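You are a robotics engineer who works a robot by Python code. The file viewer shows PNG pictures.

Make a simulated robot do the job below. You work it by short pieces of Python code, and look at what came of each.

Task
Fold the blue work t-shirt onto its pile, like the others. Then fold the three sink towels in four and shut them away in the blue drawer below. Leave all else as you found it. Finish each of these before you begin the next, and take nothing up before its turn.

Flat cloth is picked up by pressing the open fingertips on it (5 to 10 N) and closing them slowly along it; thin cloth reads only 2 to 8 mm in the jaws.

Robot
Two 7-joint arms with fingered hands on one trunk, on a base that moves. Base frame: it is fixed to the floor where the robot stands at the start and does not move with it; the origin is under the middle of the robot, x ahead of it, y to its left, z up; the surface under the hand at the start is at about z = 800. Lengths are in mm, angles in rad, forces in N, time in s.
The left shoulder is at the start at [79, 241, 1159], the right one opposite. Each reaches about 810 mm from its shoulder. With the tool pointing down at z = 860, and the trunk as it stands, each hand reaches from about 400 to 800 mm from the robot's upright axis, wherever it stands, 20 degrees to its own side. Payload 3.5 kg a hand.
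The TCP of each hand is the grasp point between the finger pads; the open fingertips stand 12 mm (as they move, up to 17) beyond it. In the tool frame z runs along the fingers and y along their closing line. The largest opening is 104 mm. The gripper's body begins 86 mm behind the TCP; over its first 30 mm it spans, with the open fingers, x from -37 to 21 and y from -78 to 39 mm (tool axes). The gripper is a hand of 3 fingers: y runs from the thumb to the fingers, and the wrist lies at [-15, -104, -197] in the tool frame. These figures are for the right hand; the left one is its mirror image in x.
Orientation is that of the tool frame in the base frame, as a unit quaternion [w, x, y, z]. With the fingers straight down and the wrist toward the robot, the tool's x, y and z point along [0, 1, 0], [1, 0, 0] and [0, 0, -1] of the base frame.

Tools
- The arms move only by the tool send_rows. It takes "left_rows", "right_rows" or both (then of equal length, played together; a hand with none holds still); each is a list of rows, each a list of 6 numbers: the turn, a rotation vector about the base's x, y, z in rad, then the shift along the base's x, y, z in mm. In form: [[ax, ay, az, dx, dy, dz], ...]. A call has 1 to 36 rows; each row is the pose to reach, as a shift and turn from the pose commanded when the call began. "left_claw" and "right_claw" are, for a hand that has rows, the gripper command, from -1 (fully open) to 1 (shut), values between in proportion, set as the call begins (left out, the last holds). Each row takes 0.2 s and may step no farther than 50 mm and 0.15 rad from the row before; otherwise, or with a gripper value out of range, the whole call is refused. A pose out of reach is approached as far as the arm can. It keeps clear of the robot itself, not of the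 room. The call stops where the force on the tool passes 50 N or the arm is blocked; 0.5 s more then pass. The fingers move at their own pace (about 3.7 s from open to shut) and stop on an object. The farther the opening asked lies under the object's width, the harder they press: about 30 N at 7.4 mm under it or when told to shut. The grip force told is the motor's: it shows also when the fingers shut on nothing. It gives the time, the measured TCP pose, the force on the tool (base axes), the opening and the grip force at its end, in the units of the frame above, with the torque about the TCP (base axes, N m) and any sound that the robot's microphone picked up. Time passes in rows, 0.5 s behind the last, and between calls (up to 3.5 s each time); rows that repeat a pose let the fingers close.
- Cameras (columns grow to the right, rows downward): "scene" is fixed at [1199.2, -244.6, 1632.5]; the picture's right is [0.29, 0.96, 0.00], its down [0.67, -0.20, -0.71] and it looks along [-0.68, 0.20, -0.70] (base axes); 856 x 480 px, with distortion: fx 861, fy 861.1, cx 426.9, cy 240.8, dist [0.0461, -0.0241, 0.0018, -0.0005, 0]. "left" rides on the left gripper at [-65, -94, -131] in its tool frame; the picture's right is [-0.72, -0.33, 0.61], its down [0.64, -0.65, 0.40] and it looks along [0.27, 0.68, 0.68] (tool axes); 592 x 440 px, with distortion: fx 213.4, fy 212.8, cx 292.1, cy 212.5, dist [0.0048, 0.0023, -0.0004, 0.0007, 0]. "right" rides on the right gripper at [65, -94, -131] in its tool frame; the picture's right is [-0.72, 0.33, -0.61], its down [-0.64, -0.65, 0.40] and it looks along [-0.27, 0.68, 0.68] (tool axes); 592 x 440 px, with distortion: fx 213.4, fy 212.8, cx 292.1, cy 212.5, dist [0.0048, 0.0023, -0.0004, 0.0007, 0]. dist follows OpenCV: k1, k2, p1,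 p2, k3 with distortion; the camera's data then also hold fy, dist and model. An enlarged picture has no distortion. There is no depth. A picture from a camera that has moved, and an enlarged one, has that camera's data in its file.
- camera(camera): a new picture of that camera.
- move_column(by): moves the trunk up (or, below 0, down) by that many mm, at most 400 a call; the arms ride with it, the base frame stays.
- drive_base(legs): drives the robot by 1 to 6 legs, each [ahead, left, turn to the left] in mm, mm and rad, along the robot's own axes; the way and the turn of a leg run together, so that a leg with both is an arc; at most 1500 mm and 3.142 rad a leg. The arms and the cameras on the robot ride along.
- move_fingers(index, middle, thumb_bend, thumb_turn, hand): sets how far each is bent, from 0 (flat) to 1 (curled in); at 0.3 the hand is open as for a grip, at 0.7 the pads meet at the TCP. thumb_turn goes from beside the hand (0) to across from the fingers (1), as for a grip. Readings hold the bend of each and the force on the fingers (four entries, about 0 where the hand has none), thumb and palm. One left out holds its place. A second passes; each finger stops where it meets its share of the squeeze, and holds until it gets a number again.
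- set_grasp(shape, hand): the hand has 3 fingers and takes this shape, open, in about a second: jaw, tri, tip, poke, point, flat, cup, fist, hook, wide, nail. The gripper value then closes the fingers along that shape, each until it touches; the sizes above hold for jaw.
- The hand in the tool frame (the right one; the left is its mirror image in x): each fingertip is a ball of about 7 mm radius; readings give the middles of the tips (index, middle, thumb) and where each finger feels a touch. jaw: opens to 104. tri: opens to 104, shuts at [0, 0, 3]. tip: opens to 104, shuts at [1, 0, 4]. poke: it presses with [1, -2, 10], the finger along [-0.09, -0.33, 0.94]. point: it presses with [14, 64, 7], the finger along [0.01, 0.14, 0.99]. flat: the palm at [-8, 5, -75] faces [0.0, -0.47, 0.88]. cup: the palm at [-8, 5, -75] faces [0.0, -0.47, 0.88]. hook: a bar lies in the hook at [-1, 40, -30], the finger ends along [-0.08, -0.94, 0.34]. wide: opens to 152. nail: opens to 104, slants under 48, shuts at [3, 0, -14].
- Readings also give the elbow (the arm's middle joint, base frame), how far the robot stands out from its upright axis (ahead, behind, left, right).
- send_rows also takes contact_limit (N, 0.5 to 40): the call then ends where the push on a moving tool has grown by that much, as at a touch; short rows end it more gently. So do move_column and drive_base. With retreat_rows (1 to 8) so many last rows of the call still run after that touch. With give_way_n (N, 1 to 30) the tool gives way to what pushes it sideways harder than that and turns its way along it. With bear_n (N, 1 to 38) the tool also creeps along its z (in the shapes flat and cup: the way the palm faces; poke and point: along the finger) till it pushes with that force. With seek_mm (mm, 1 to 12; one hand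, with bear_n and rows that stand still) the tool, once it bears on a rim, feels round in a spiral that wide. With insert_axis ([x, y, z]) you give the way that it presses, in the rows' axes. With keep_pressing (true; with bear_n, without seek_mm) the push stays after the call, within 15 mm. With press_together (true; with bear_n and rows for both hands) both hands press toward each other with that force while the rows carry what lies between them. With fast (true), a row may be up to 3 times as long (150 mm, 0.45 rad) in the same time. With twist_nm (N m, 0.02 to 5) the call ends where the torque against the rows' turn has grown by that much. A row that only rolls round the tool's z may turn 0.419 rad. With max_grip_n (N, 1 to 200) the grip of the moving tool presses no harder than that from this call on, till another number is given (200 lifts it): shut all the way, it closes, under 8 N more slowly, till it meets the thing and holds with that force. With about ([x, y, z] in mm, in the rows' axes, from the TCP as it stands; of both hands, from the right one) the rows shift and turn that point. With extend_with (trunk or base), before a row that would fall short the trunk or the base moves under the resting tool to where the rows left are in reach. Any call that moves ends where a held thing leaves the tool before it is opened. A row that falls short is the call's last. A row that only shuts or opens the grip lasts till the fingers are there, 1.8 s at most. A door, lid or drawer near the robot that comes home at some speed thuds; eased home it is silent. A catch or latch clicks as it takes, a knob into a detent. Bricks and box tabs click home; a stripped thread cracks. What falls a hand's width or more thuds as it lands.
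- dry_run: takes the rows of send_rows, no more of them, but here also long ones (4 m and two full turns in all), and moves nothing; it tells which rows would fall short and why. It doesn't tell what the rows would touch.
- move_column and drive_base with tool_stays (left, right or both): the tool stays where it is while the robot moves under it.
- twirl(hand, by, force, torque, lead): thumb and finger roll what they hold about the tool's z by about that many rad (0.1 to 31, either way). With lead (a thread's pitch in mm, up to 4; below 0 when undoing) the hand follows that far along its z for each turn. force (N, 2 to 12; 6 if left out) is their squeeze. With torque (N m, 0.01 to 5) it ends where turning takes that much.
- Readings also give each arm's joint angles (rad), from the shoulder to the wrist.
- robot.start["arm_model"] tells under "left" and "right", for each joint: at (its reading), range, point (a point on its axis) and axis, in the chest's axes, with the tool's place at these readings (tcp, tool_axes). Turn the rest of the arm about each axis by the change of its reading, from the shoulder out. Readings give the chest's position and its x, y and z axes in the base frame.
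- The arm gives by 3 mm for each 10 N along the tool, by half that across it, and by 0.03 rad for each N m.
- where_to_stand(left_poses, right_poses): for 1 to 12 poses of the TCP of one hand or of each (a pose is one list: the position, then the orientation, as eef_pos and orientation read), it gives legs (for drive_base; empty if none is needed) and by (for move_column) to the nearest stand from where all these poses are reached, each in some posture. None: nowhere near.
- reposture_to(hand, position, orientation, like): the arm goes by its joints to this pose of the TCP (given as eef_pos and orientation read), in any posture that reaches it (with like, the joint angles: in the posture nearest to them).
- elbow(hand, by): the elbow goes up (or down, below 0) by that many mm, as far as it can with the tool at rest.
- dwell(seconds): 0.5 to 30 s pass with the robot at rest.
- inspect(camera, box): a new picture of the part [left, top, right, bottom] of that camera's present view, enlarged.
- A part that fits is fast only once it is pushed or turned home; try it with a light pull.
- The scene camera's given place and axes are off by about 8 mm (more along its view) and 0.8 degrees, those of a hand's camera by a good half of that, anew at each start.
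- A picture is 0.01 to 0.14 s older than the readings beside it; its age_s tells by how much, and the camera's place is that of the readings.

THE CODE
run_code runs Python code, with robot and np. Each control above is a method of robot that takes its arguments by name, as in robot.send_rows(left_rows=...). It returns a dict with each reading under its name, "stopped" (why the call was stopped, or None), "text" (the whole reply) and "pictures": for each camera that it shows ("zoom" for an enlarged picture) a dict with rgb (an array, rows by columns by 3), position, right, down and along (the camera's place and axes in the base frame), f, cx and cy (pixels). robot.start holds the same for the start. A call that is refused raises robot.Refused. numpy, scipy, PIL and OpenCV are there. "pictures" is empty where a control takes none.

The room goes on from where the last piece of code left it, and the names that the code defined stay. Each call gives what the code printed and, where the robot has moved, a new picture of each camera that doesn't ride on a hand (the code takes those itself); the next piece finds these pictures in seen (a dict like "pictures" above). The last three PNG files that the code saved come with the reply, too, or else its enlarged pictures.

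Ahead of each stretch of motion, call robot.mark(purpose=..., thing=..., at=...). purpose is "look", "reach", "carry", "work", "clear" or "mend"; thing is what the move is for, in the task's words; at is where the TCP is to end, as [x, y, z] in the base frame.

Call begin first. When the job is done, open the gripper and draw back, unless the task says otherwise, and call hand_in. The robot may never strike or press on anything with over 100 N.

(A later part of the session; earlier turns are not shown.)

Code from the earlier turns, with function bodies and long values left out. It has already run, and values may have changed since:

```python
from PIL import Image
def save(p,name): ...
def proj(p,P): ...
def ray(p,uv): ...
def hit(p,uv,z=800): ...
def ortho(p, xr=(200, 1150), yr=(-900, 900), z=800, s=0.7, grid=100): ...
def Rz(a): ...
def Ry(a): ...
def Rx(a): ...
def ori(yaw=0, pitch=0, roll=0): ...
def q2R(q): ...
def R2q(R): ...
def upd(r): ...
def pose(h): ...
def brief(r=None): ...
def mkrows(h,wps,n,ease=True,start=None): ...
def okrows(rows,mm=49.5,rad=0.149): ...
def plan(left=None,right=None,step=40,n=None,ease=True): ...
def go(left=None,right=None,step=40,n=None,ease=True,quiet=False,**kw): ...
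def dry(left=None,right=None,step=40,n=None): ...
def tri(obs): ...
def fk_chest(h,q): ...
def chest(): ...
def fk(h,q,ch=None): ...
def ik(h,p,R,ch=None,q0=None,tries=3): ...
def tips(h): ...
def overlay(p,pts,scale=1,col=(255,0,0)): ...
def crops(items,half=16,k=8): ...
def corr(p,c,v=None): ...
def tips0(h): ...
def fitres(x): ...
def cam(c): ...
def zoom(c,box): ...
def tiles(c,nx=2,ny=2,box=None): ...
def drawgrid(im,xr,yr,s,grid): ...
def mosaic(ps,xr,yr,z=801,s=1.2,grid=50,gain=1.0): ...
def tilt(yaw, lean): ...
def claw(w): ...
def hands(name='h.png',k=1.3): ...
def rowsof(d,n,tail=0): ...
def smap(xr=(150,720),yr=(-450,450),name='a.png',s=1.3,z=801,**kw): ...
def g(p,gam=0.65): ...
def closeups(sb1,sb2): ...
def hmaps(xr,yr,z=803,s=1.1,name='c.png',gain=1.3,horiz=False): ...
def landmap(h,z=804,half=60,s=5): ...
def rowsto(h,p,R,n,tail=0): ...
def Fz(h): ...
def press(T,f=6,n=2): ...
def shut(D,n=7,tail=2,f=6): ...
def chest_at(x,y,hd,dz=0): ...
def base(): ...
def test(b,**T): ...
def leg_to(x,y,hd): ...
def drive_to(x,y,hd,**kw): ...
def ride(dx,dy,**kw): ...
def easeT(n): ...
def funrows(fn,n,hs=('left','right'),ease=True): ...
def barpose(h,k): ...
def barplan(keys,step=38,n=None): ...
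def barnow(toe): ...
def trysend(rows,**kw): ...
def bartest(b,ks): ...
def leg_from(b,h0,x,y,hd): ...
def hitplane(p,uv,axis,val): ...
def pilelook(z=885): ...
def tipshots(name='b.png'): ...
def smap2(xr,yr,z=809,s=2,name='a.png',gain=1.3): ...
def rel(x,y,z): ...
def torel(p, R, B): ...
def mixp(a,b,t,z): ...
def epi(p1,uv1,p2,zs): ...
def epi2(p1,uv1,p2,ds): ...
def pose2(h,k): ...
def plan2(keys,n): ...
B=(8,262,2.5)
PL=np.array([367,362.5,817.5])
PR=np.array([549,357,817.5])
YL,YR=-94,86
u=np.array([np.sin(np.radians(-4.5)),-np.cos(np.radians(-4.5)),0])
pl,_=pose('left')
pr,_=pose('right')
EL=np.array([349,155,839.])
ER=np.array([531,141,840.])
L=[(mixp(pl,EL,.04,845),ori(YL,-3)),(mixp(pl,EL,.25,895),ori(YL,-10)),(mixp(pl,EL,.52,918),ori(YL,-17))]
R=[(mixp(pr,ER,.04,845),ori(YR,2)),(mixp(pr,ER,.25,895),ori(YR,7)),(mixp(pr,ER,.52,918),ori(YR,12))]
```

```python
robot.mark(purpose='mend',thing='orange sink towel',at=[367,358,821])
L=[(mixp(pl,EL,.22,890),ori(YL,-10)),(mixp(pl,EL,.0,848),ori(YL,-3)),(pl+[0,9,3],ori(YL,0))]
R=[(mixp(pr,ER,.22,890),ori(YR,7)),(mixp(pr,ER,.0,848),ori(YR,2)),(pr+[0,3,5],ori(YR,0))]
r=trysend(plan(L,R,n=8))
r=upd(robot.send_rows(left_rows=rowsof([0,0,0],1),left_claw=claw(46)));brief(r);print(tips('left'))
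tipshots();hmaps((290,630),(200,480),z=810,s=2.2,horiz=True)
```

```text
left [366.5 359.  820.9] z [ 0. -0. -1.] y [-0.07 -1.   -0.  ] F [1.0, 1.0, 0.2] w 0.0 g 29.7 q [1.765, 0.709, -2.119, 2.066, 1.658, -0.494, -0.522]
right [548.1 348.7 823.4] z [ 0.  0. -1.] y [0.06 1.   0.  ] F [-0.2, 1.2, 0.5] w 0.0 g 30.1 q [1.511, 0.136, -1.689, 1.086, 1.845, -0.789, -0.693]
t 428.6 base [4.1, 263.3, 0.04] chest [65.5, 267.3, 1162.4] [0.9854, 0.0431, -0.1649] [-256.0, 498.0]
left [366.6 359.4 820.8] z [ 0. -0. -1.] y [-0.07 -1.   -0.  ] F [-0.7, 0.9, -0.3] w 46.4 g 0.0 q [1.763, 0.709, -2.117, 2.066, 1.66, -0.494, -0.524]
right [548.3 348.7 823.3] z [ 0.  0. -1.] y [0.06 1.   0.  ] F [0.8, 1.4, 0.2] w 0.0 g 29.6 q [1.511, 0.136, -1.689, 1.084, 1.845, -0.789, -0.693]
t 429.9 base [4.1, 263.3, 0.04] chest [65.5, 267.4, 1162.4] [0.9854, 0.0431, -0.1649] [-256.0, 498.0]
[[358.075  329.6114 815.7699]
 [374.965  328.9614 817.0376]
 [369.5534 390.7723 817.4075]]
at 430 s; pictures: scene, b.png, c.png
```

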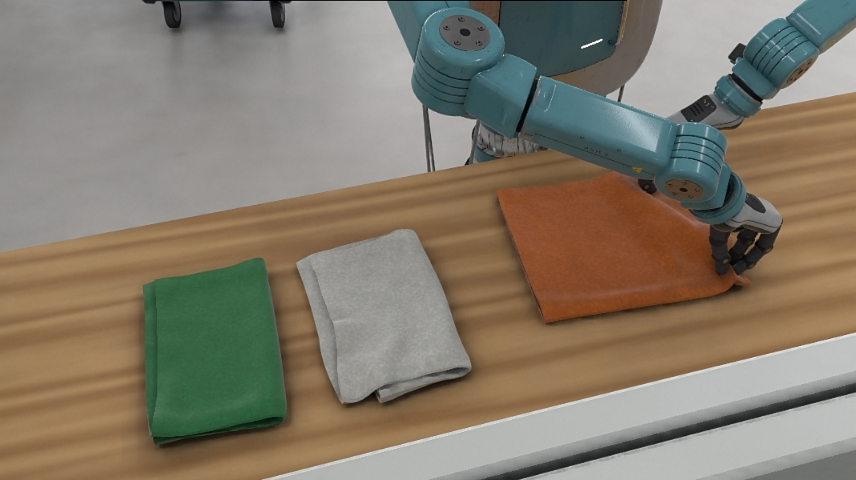

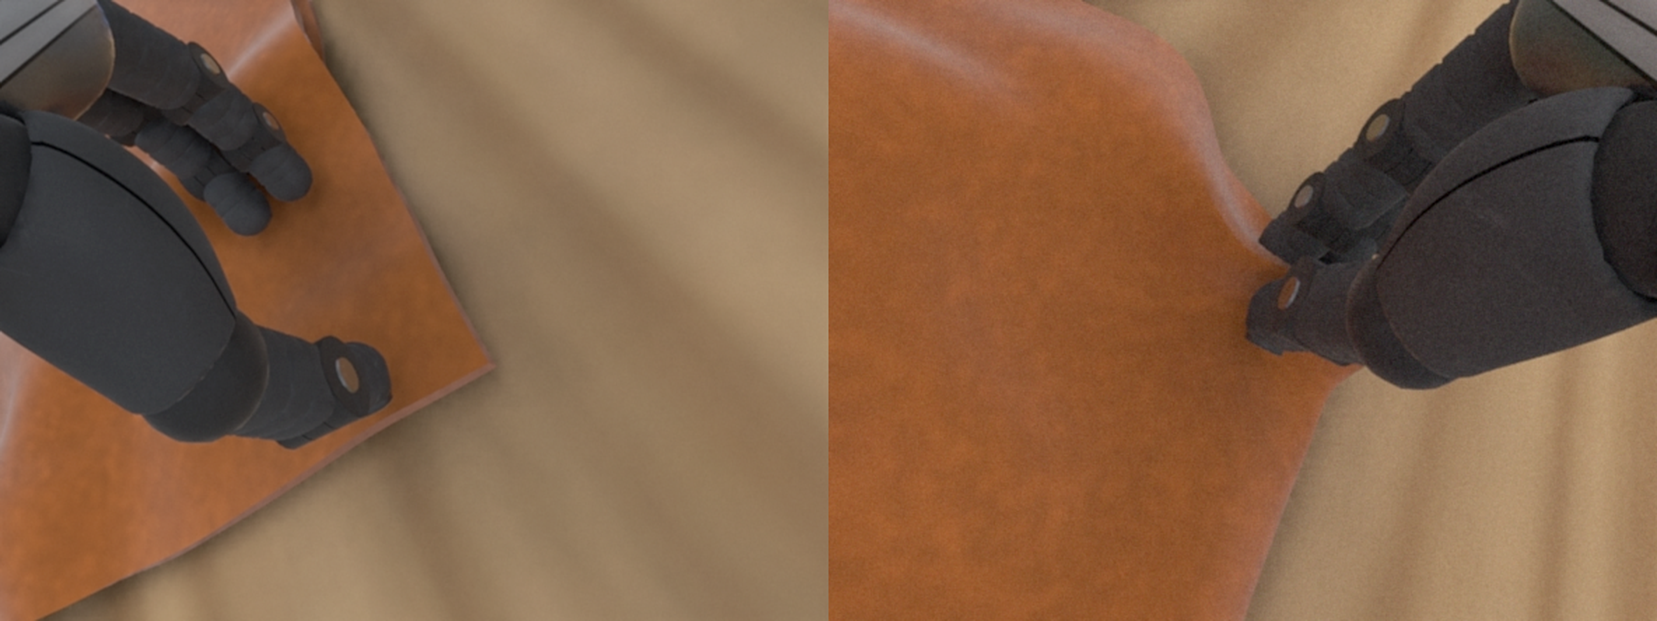

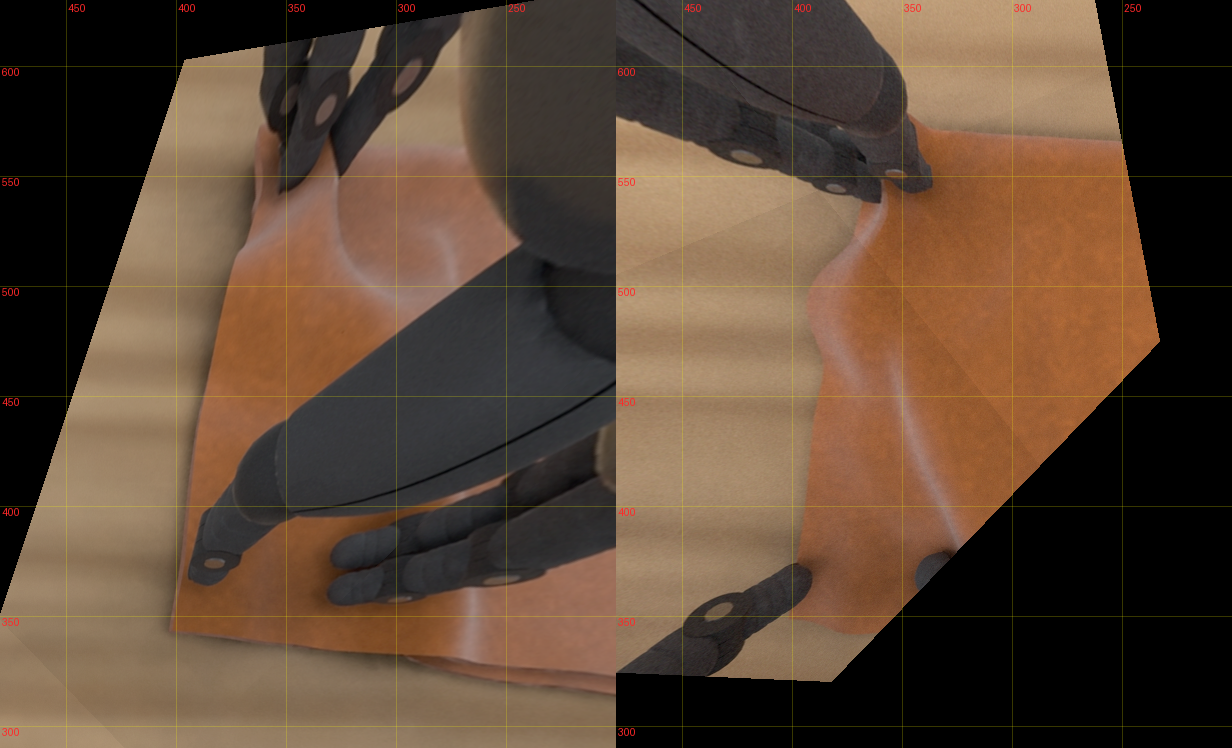

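```python
press({'left':(np.array([367,359.4,817.]),ori(YL,0))},f=9.5)
shut({'left':u*17},n=9,f=9.5)
c,d=tipshots()
a=zoom('left',[250,190,450,340]);Image.fromarray(g(a,.7)).resize((1184,888),Image.LANCZOS).save('a.png')
```

```text
left [366.9 357.8 815.1] z [-0.   -0.01 -1.  ] y [-0.07 -1.    0.01] F [-2.6, 1.7, 11.0] w 45.4 g 0.1 q [1.74, 0.705, -2.112, 2.047, 1.67, -0.489, -0.548]
right [547.7 348.8 823.6] z [ 0.  0. -1.] y [0.06 1.   0.  ] F [0.2, 1.2, -0.1] w 0.0 g 29.8 q [1.511, 0.136, -1.689, 1.084, 1.845, -0.789, -0.695]
t 431.4 base [4.1, 263.3, 0.04] chest [64.8, 267.4, 1162.5] [0.9855, 0.0431, -0.1642] [-256.0, 498.0]
left [366.6 341.4 815. ] z [-0. -0. -1.] y [-0.07 -1.    0.  ] F [-0.2, 1.3, 8.8] w 0.0 g 29.9 q [1.74, 0.648, -2.108, 2.039, 1.616, -0.482, -0.452]
right [547.9 349.4 823.8] z [ 0.   -0.01 -1.  ] y [ 0.07  1.   -0.01] F [0.0, 0.8, 0.0] w 0.0 g 29.9 q [1.515, 0.129, -1.691, 1.077, 1.843, -0.796, -0.688]
t 434.2 base [4.1, 263.3, 0.04] chest [65.1, 267.4, 1162.4] [0.9854, 0.0431, -0.1646] [-256.0, 498.0]
at 434 s; pictures: scene, b.png, a.png
```

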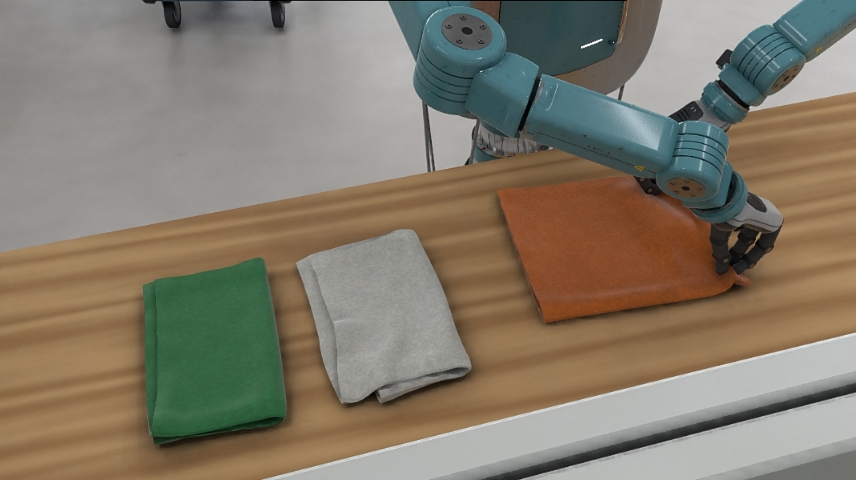

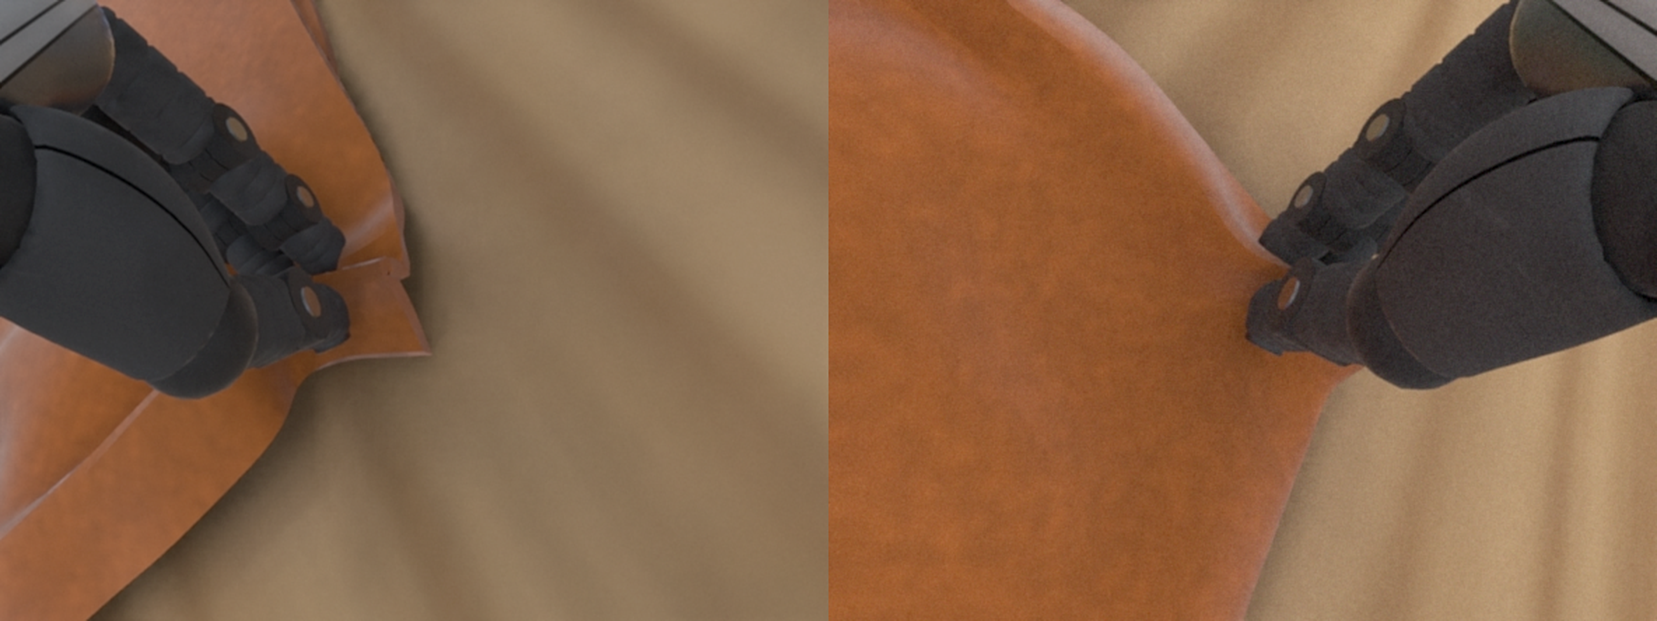

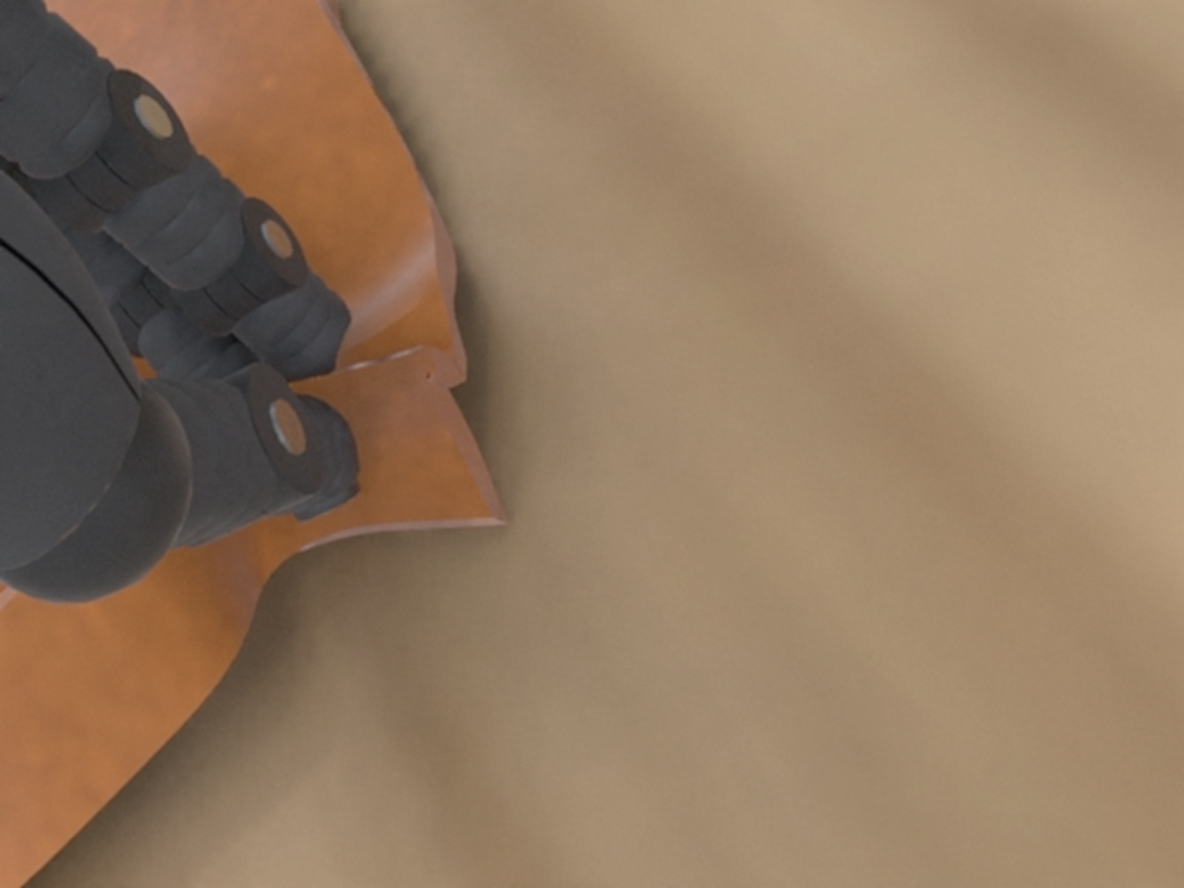

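```python
pl,_=pose('left');pr,_=pose('right')
L=[(mixp(pl,EL,.03,845),ori(YL,-3)),(mixp(pl,EL,.16,880),ori(YL,-6))]
R=[(mixp(pr,ER,.03,845),ori(YR,2)),(mixp(pr,ER,.16,878),ori(YR,5))]
r=trysend(plan(L,R,n=5))
a=zoom('left',[150,150,470,390]);Image.fromarray(g(a,.7)).resize((1184,888),Image.LANCZOS).save('a.png')
Z=zoom('scene',[560,130,810,330]);Image.fromarray(g(Z,.8)).save('b.png')
```

```text
left [362.7 312.5 876.3] z [ 0.01  0.11 -0.99] y [-0.07 -0.99 -0.11] F [-0.4, 0.2, -0.6] w 0.0 g 30.2 q [1.906, 0.52, -2.03, 2.103, 1.614, -0.642, -0.195]
right [545.1 315.6 877.4] z [ 0.01  0.09 -1.  ] y [0.07 0.99 0.09] F [-0.1, 0.8, -0.8] w 0.0 g 30.2 q [1.583, 0.332, -1.649, 1.318, 1.897, -0.775, -0.672]
t 436.1 base [4.1, 263.3, 0.04] chest [65.5, 267.4, 1162.4] [0.9854, 0.0431, -0.1649] [-256.0, 498.0]
at 436 s; pictures: scene, a.png, b.png
```

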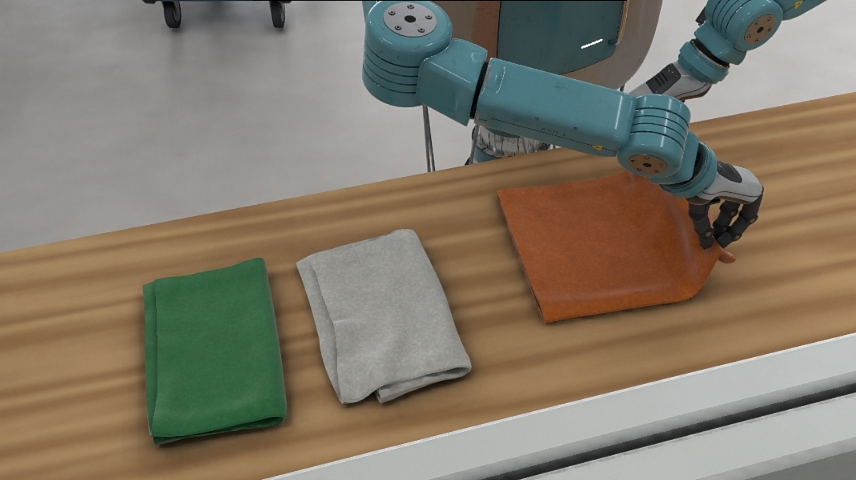

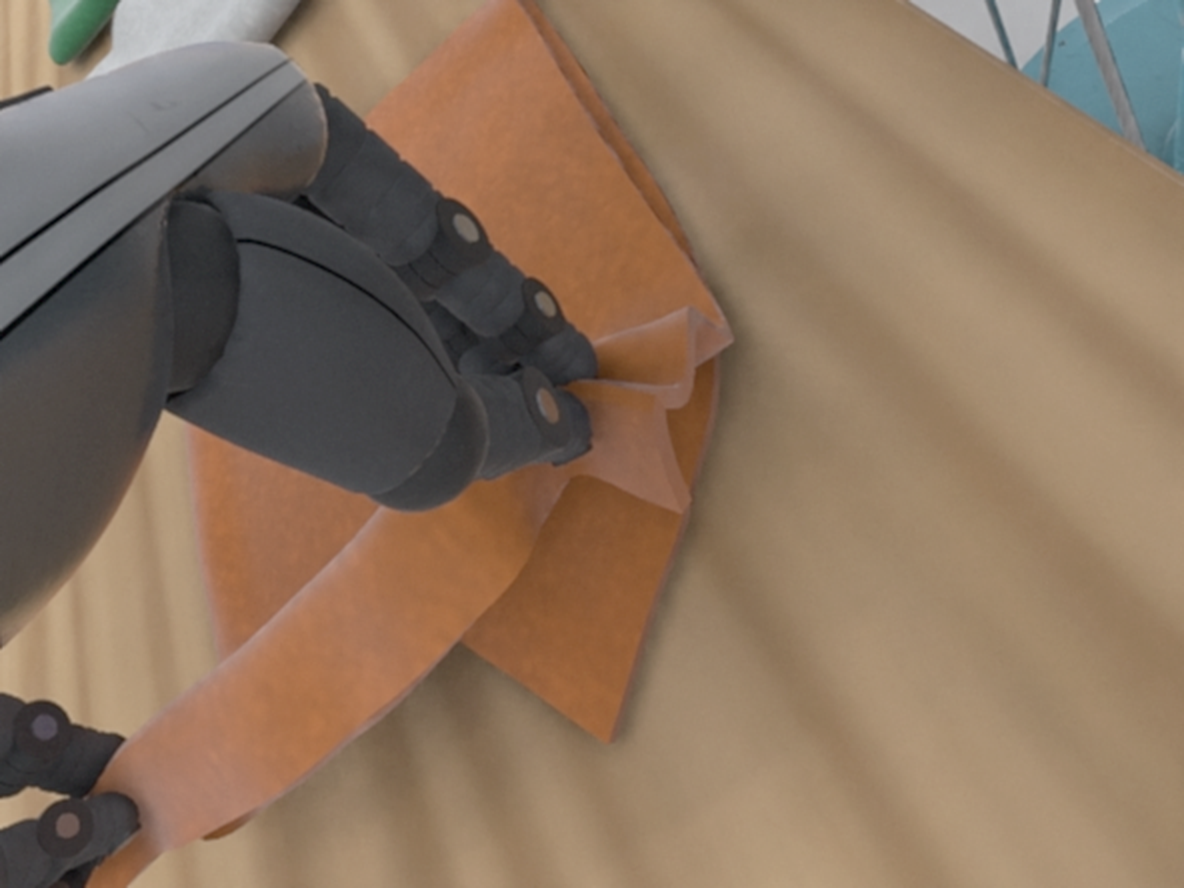

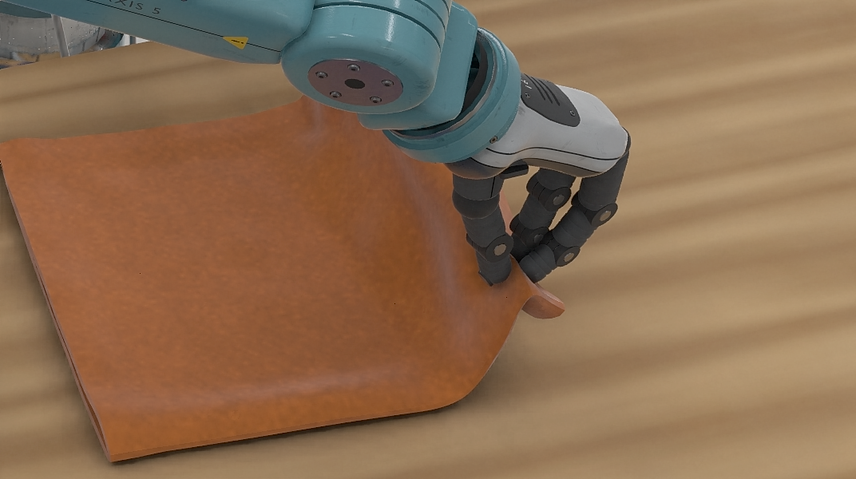

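```python
robot.mark(purpose='work',thing='orange sink towel',at=[347,159,836])
EL=np.array([347,159,836.]);ER=np.array([531,141,840.])
L=[(mixp(pl,EL,.35,905),ori(YL,-12)),(mixp(pl,EL,.55,914),ori(YL,-17)),(mixp(pl,EL,.82,885),ori(YL,-25)),(EL,ori(YL,-30))]
R=[(mixp(pr,ER,.35,905),ori(YR,8)),(mixp(pr,ER,.55,916),ori(YR,12)),(mixp(pr,ER,.82,890),ori(YR,17)),(ER,ori(YR,20))]
r=trysend(plan(L,R,n=11))
hands();smap2((260,660),(30,470),z=809)
```

```text
left [346.9 158.6 835.9] z [ 0.03  0.5  -0.87] y [-0.06 -0.87 -0.5 ] F [-0.5, -0.8, -0.5] w 0.0 g 29.9 q [1.676, -0.25, -1.852, 1.466, 1.531, -1.176, 0.051]
right [531.4 140.6 840.1] z [ 0.02  0.34 -0.94] y [0.06 0.94 0.34] F [-0.6, 0.8, 0.4] w 0.0 g 29.9 q [1.232, 0.831, -1.363, 1.438, 2.246, -0.86, -1.339]
t 439.0 base [4.1, 263.3, 0.04] chest [65.4, 267.3, 1162.8] [0.9854, 0.0431, -0.1646] [-256.0, 498.0]
at 439 s; pictures: scene, h.png, a.png
```

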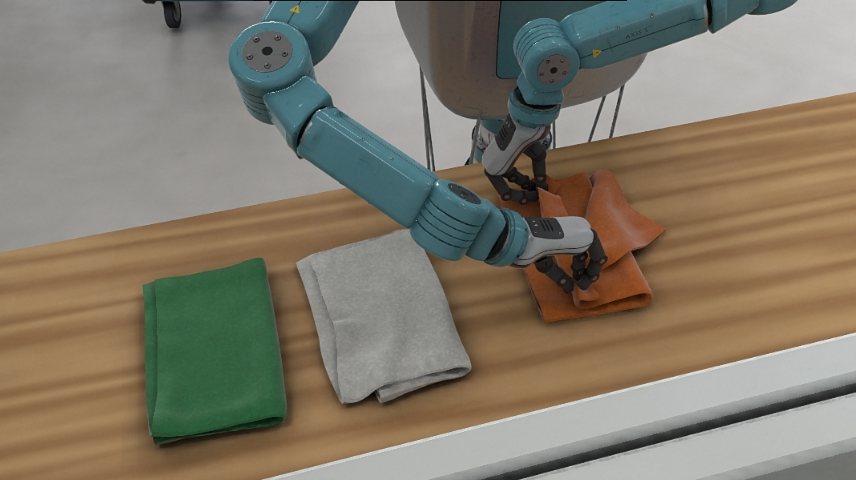

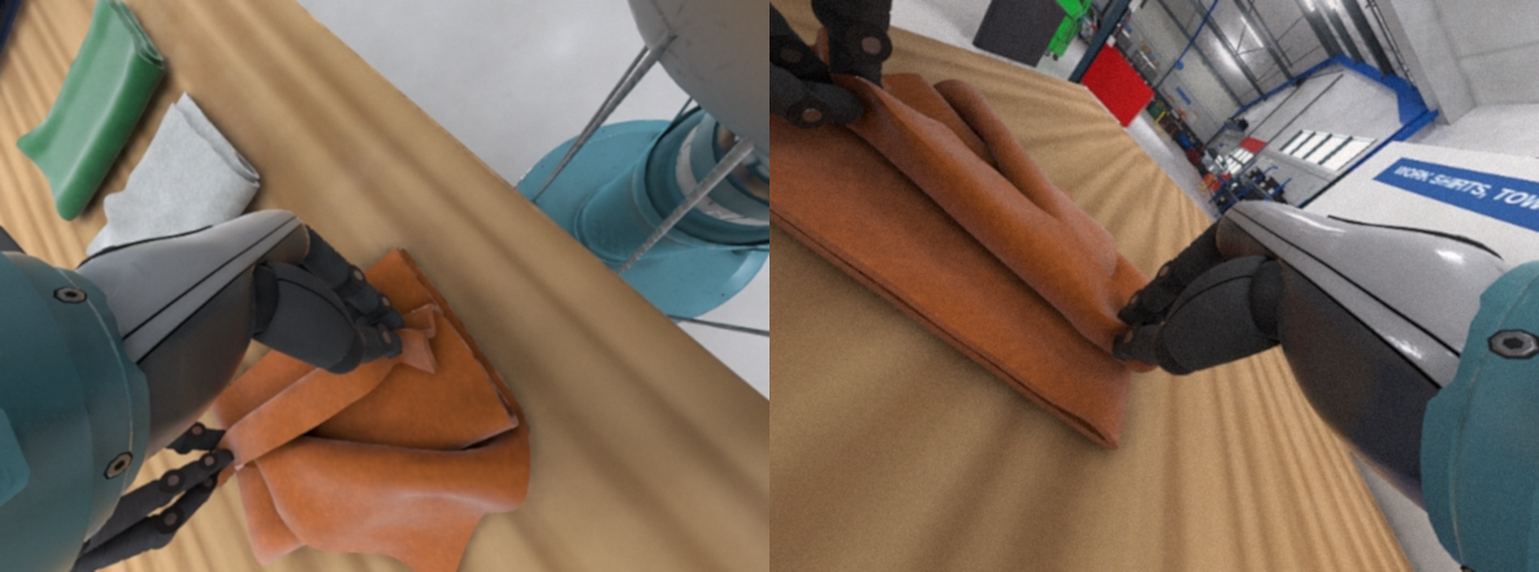

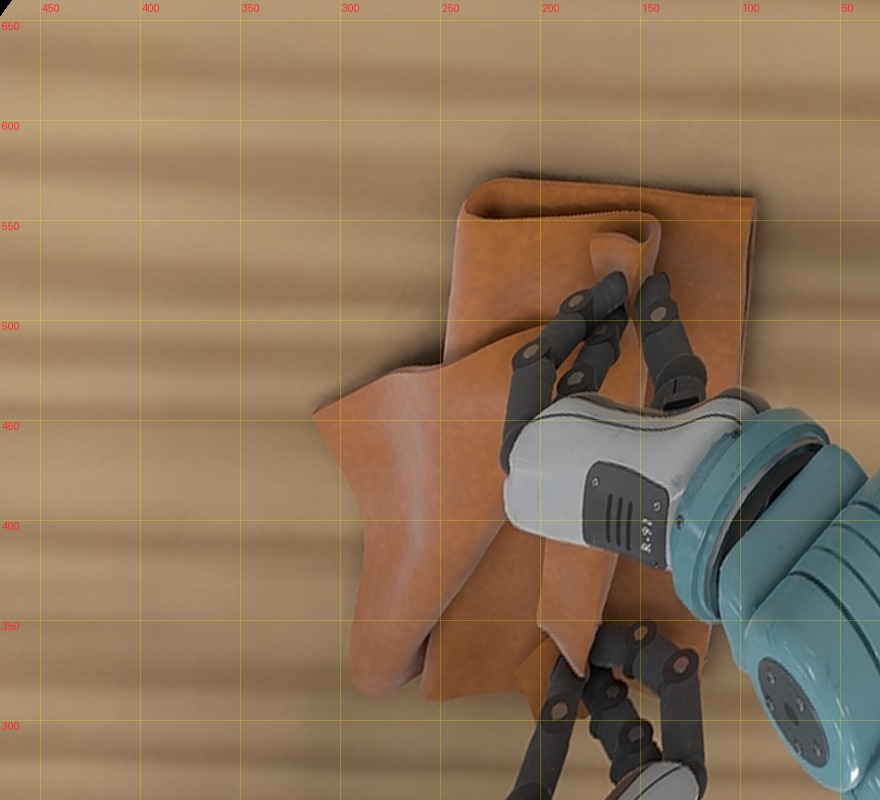

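```python
robot.mark(purpose='clear',thing='orange sink towel',at=[360,175,870])
r=upd(robot.send_rows(left_rows=rowsof([0,-2,3],1),right_rows=rowsof([0,-2,3],1),left_claw=claw(33),right_claw=claw(33)));brief(r)
print(tips('left'),tips('right'))
pl,Rl=pose('left');pr,Rr=pose('right')
L=[(pl+[0,-8,8],ori(YL,-26)),(pl+[3,-6,38],ori(YL,-8)),((362,168,876),ori(YL,12))]
R=[(pr+[0,-9,7],ori(YR,17)),(pr+[-3,-9,38],ori(YR,2)),((522,150,880),ori(YR,-14))]
r=trysend(plan(L,R,n=8),left_claw=claw(46),right_claw=claw(46))
print(tips('left'),tips('right'))
hands();hmaps((280,620),(50,350),z=820,s=2.2,horiz=True)
```

```text
left [347.6 157.3 839. ] z [ 0.03  0.5  -0.87] y [-0.06 -0.87 -0.5 ] F [-0.3, -0.6, -1.0] w 17.3 g 0.1 q [1.66, -0.248, -1.824, 1.463, 1.513, -1.206, 0.049]
right [532.  139.3 843. ] z [ 0.02  0.34 -0.94] y [0.06 0.94 0.34] F [-0.8, 0.7, -0.7] w 18.2 g 0.0 q [1.239, 0.836, -1.361, 1.443, 2.246, -0.866, -1.332]
t 439.6 base [4.1, 263.3, 0.04] chest [65.6, 267.4, 1162.1] [0.9853, 0.0431, -0.1652] [-256.0, 498.0]
[[339.3881 146.2574 826.5776]
 [357.9282 143.2152 828.1984]
 [348.2923 174.3633 845.8209]] [[526.4439 157.5136 843.8514]
 [543.4957 157.6745 846.8943]
 [530.5472 124.0987 834.6592]]
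left [361.3 167.8 876.3] z [-0.02 -0.21 -0.98] y [-0.07 -0.98  0.21] F [-0.1, 0.4, 1.3] w 45.8 g 0.0 q [1.344, 0.314, -1.527, 1.89, 1.328, -0.764, -0.183]
right [521.4 149.8 880.3] z [-0.01 -0.24 -0.97] y [ 0.07  0.97 -0.24] F [0.0, 0.9, -0.1] w 44.8 g 0.1 q [1.681, 0.651, -1.695, 1.6, 1.733, -1.065, -0.567]
t 442.3 base [4.1, 263.3, 0.04] chest [65.5, 267.4, 1162.5] [0.9854, 0.0431, -0.1649] [-256.0, 498.0]
[[352.4553 138.4786 878.5378]
 [369.5474 136.3703 878.3041]
 [363.7649 196.2919 867.4895]] [[517.3177 178.0516 868.8917]
 [534.7251 177.5118 869.0667]
 [519.2291 119.4616 885.6253]]
at 442 s; pictures: scene, h.png, c.png
```

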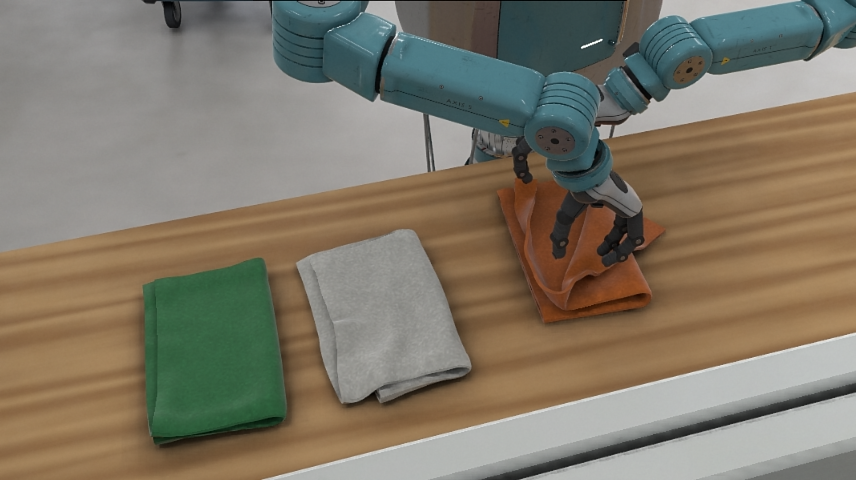

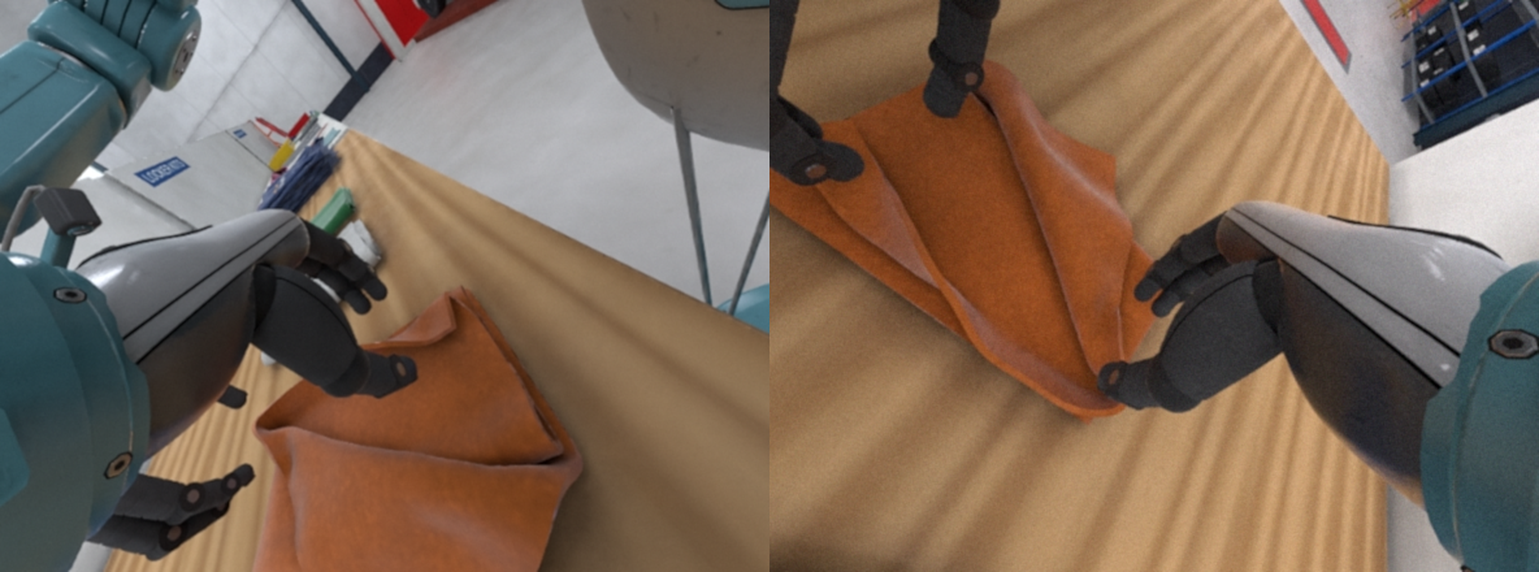

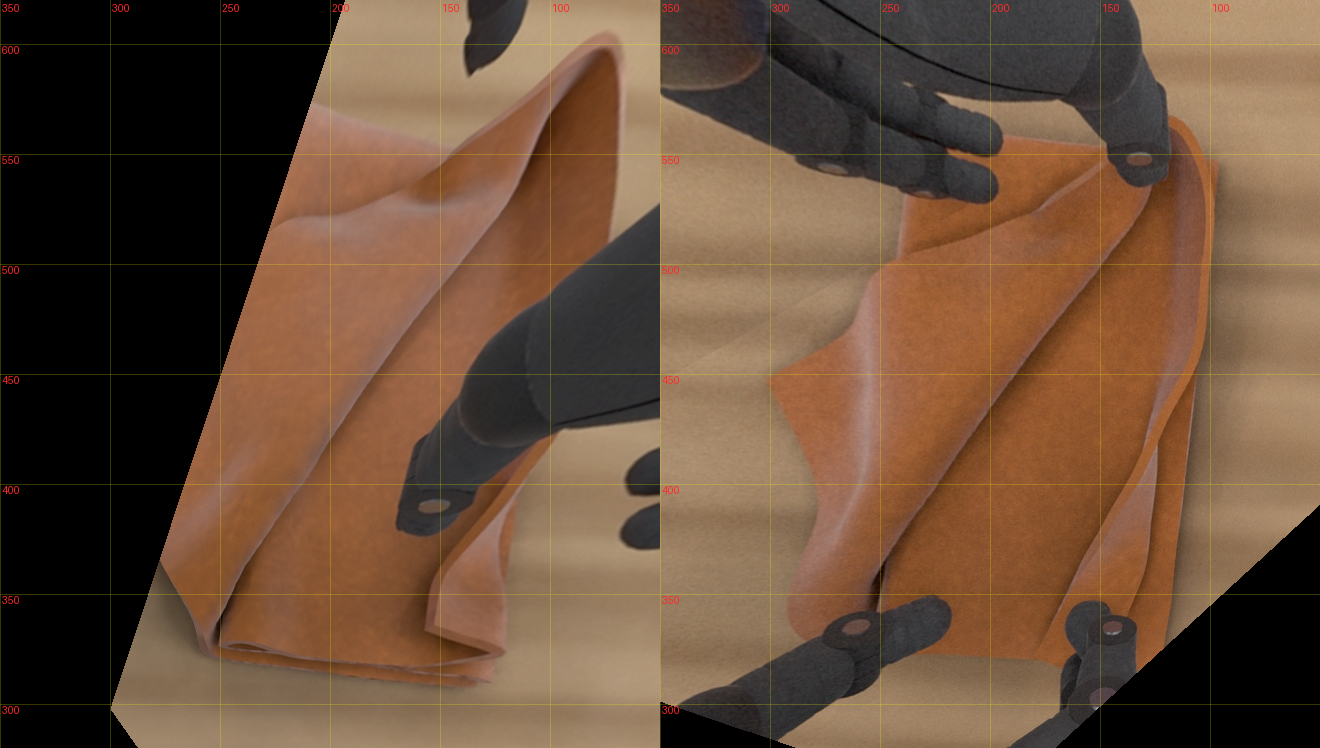

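```python
robot.mark(purpose='work',thing='orange sink towel',at=[338,80,846])
L=[((347,168,850),ori(YL,18)),((345,150,844),ori(YL,18)),((341,110,843),ori(YL,18)),((338,82,843),ori(YL,18)),((340,76,860),ori(YL,16)),((360,110,895),ori(YL,8))]
R=[((535,120,915),ori(YR-5,-10)),((570,70,965),ori(60,-5))]
r=trysend(plan(L,R,n=12),left_claw=claw(46))
smap2((260,660),(30,470),z=812);hands()
```

```text
left [360.1 110.3 894.9] z [-0.01 -0.14 -0.99] y [-0.07 -0.99  0.14] F [-0.1, 0.3, -0.1] w 45.8 g 0.1 q [1.388, 0.086, -1.494, 1.742, 1.286, -0.885, -0.073]
right [569.6  69.5 965.1] z [-0.04 -0.07 -1.  ] y [ 0.49  0.87 -0.08] F [0.5, 2.3, -0.4] w 44.8 g 0.0 q [1.789, 0.902, -1.609, 1.6, 1.796, -1.038, -0.363]
t 445.2 base [4.1, 263.3, 0.04] chest [65.6, 267.5, 1162.1] [0.9853, 0.0431, -0.1652] [-256.0, 498.0]
at 445 s; pictures: scene, a.png, h.png
```

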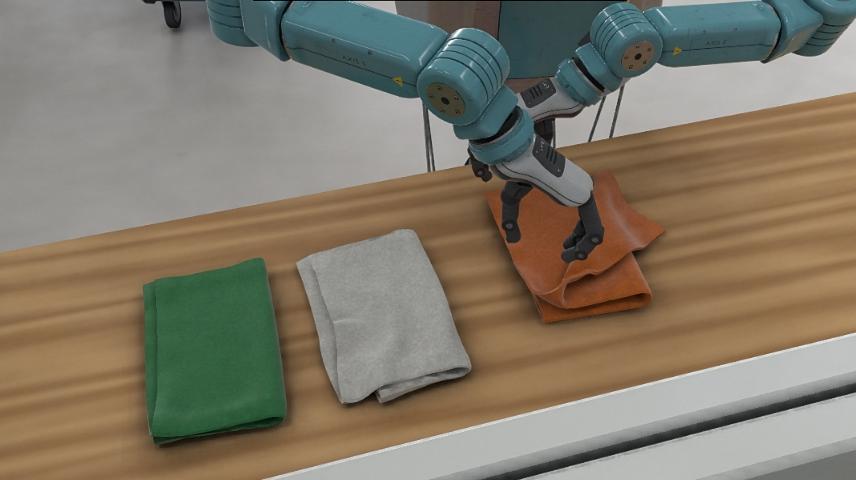

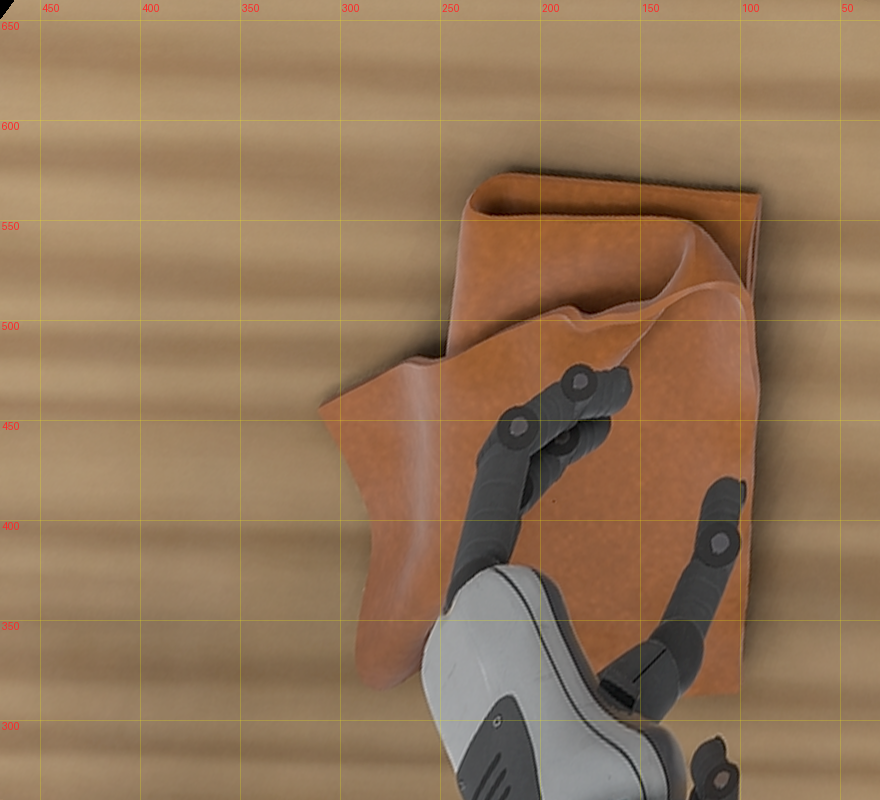

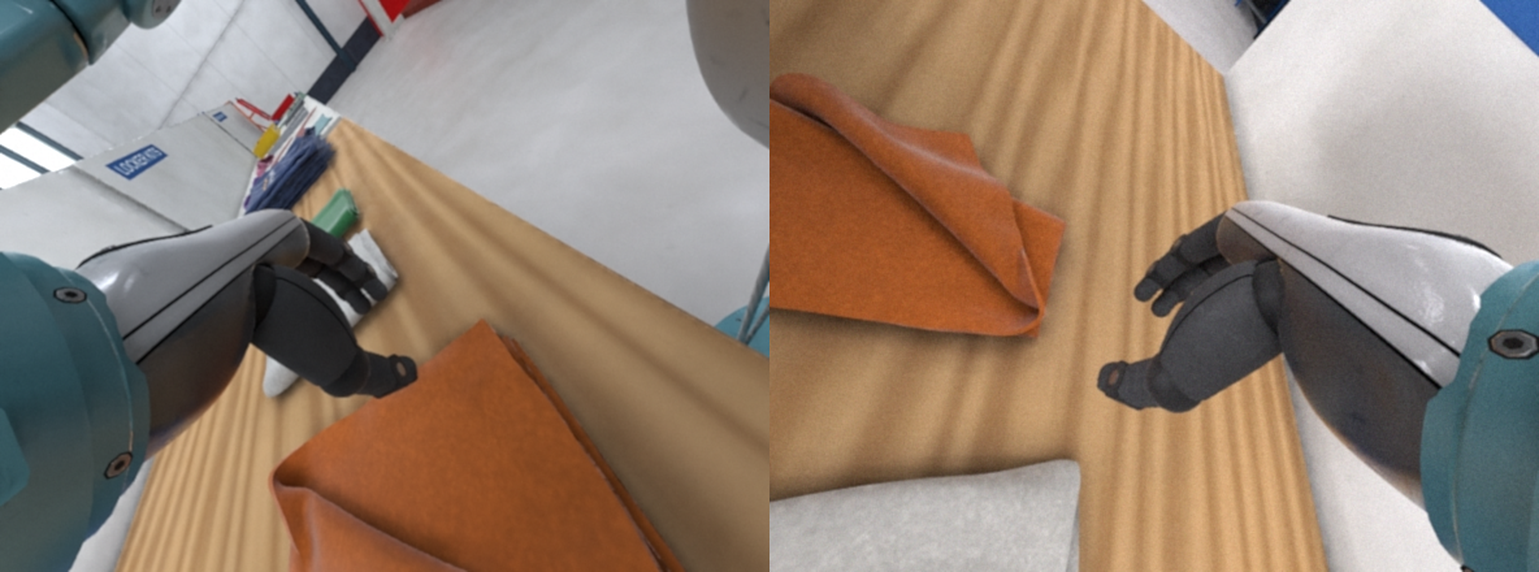

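```python
robot.mark(purpose='reach',thing='orange sink towel',at=[446,285,815])
S=cam('scene');print(hit(S,(665,230),805))
test((4.1,263.3,2.5),left=[((446,285,815),ori(-101,0)),((337,134,840),ori(-125,-25)),((337,134,840),ori(-115,-25))])
L=[((410,220,900),ori(-98,3)),((446,286,865),ori(-101,0))]
r=trysend(plan(L,None,n=7),left_claw=claw(28))
print(tips('left'))
Image.fromarray(np.array(landmap('left',805))).save('a.png');hmaps((360,540),(220,380),z=805,s=3.5,horiz=True)
```

```text
[451.2577 313.8454 805.    ]
(4.1, 263.3, 2.5)
   l 0 [ 1.32  0.43 -1.49  1.57  1.66 -1.   -0.82]
   l 0 [ 1.49 -0.26 -1.67  1.42  1.45 -1.32 -0.54]
   l 0 [ 1.5  -0.25 -1.68  1.43  1.42 -1.3  -0.36]
left [446.1 285.5 865.3] z [ 0. -0. -1.] y [-0.19 -0.98  0.  ] F [-0.4, 0.0, 0.3] w 25.6 g 0.0 q [1.386, 0.45, -1.417, 1.656, 1.67, -1.082, -0.73]
right [569.4  69.5 964.9] z [-0.04 -0.07 -1.  ] y [ 0.49  0.87 -0.08] F [0.2, 1.7, -0.1] w 44.8 g 0.0 q [1.791, 0.902, -1.611, 1.6, 1.796, -1.038, -0.363]
t 447.1 base [4.1, 263.3, 0.04] chest [65.6, 267.4, 1162.0] [0.9853, 0.0431, -0.1653] [-256.0, 498.0]
[[436.4711 265.879  860.1   ]
 [452.9204 262.9806 860.8   ]
 [450.6987 307.0177 862.5   ]]
at 447 s; pictures: scene, a.png, c.png
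```

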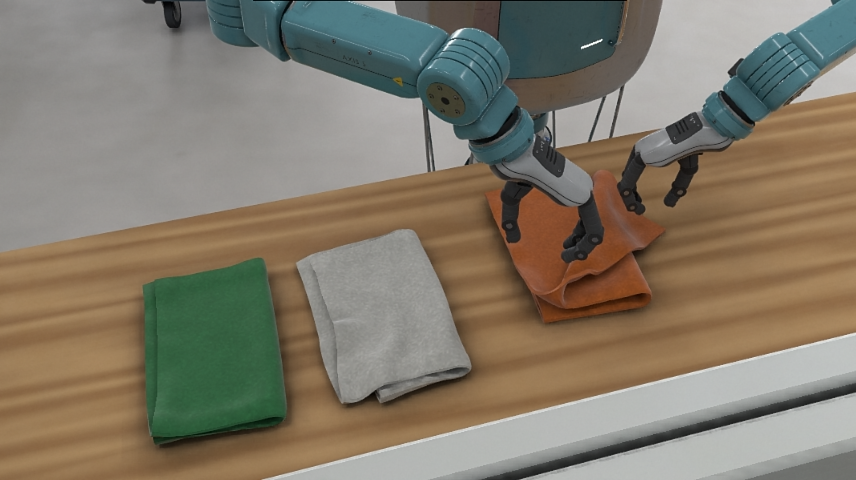

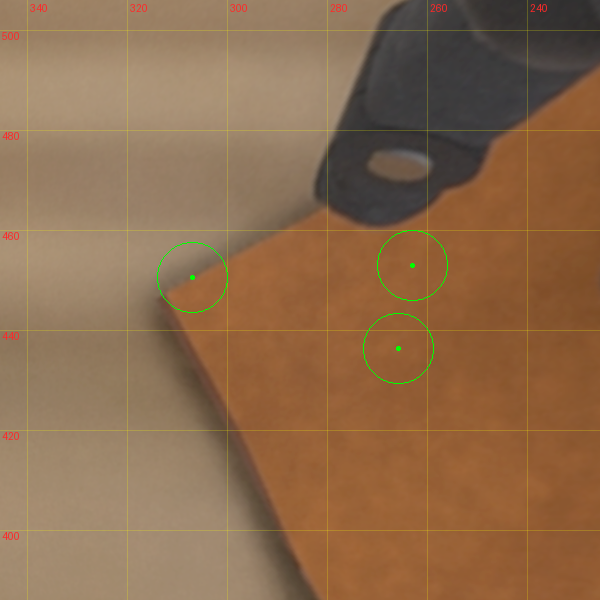

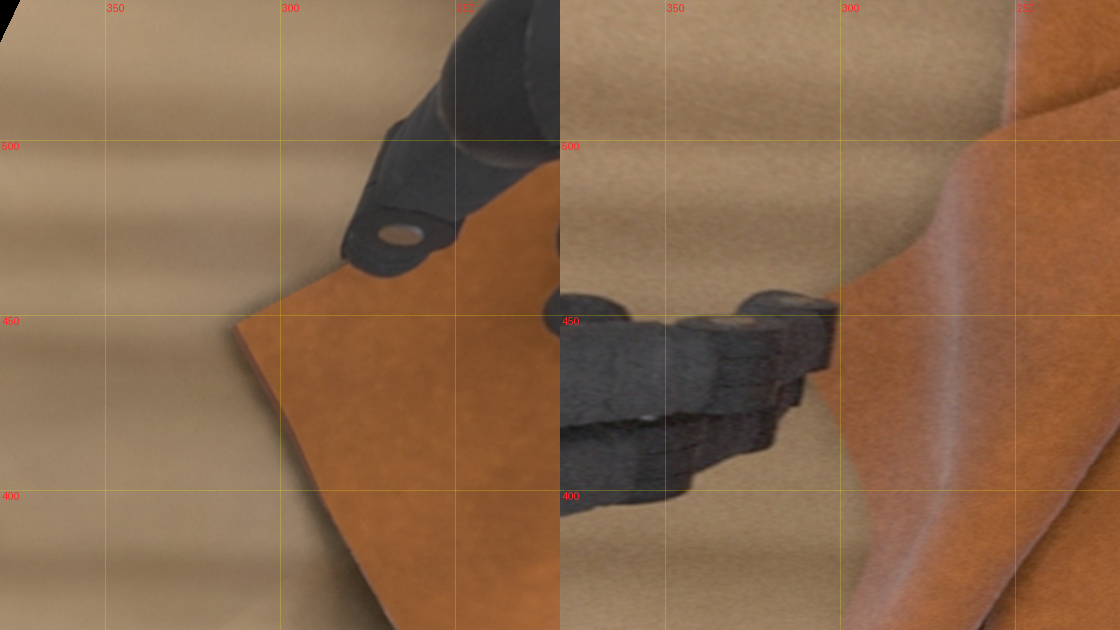

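```python
P=np.array([442,282,814.]);Rp=ori(-103,0)
go([(P+[0,0,6],Rp)],None,n=3)
press({'left':(P,Rp)},f=6)
shut({'left':Rp[:,1]*9},n=6,f=6)
tipshots()
```

```text
left [441.8 281.8 818.8] z [-0.  0. -1.] y [-0.23 -0.97  0.  ] F [-0.2, 0.9, 0.5] w 25.6 g 0.1 q [1.314, 0.417, -1.464, 1.576, 1.653, -1.033, -0.84]
right [569.6  69.7 964.5] z [-0.04 -0.07 -1.  ] y [ 0.49  0.87 -0.08] F [0.8, 1.7, -0.3] w 44.8 g 0.1 q [1.787, 0.901, -1.611, 1.599, 1.796, -1.035, -0.365]
t 448.2 base [4.1, 263.3, 0.04] chest [65.4, 267.4, 1163.0] [0.9854, 0.0431, -0.1645] [-256.0, 498.0]
left [442.  281.5 814.7] z [ 0. -0. -1.] y [-0.22 -0.97 -0.  ] F [-1.3, 0.7, 6.1] w 30.4 g 1.4 q [1.306, 0.417, -1.466, 1.576, 1.639, -1.021, -0.836]
right [569.1  69.7 964.7] z [-0.04 -0.07 -1.  ] y [ 0.49  0.87 -0.08] F [0.8, 1.6, -0.7] w 44.8 g 0.0 q [1.785, 0.901, -1.611, 1.599, 1.796, -1.035, -0.365]
t 449.7 base [4.1, 263.3, 0.04] chest [64.9, 267.4, 1163.1] [0.9855, 0.0431, -0.1639] [-256.0, 498.0]
left [440.1 272.8 813.2] z [ 0.  0. -1.] y [-0.22 -0.98 -0.  ] F [0.2, 1.4, 7.2] w 1.9 g 29.2 q [1.304, 0.394, -1.471, 1.569, 1.623, -1.018, -0.815]
right [569.2  69.7 964.6] z [-0.04 -0.07 -1.  ] y [ 0.49  0.87 -0.08] F [0.7, 1.7, -0.5] w 44.8 g 0.0 q [1.785, 0.901, -1.611, 1.599, 1.796, -1.035, -0.365]
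t 451.9 base [4.1, 263.3, 0.04] chest [65.0, 267.5, 1163.1] [0.9855, 0.043, -0.1641] [-256.0, 498.0]
at 452 s; pictures: scene, b.png
```

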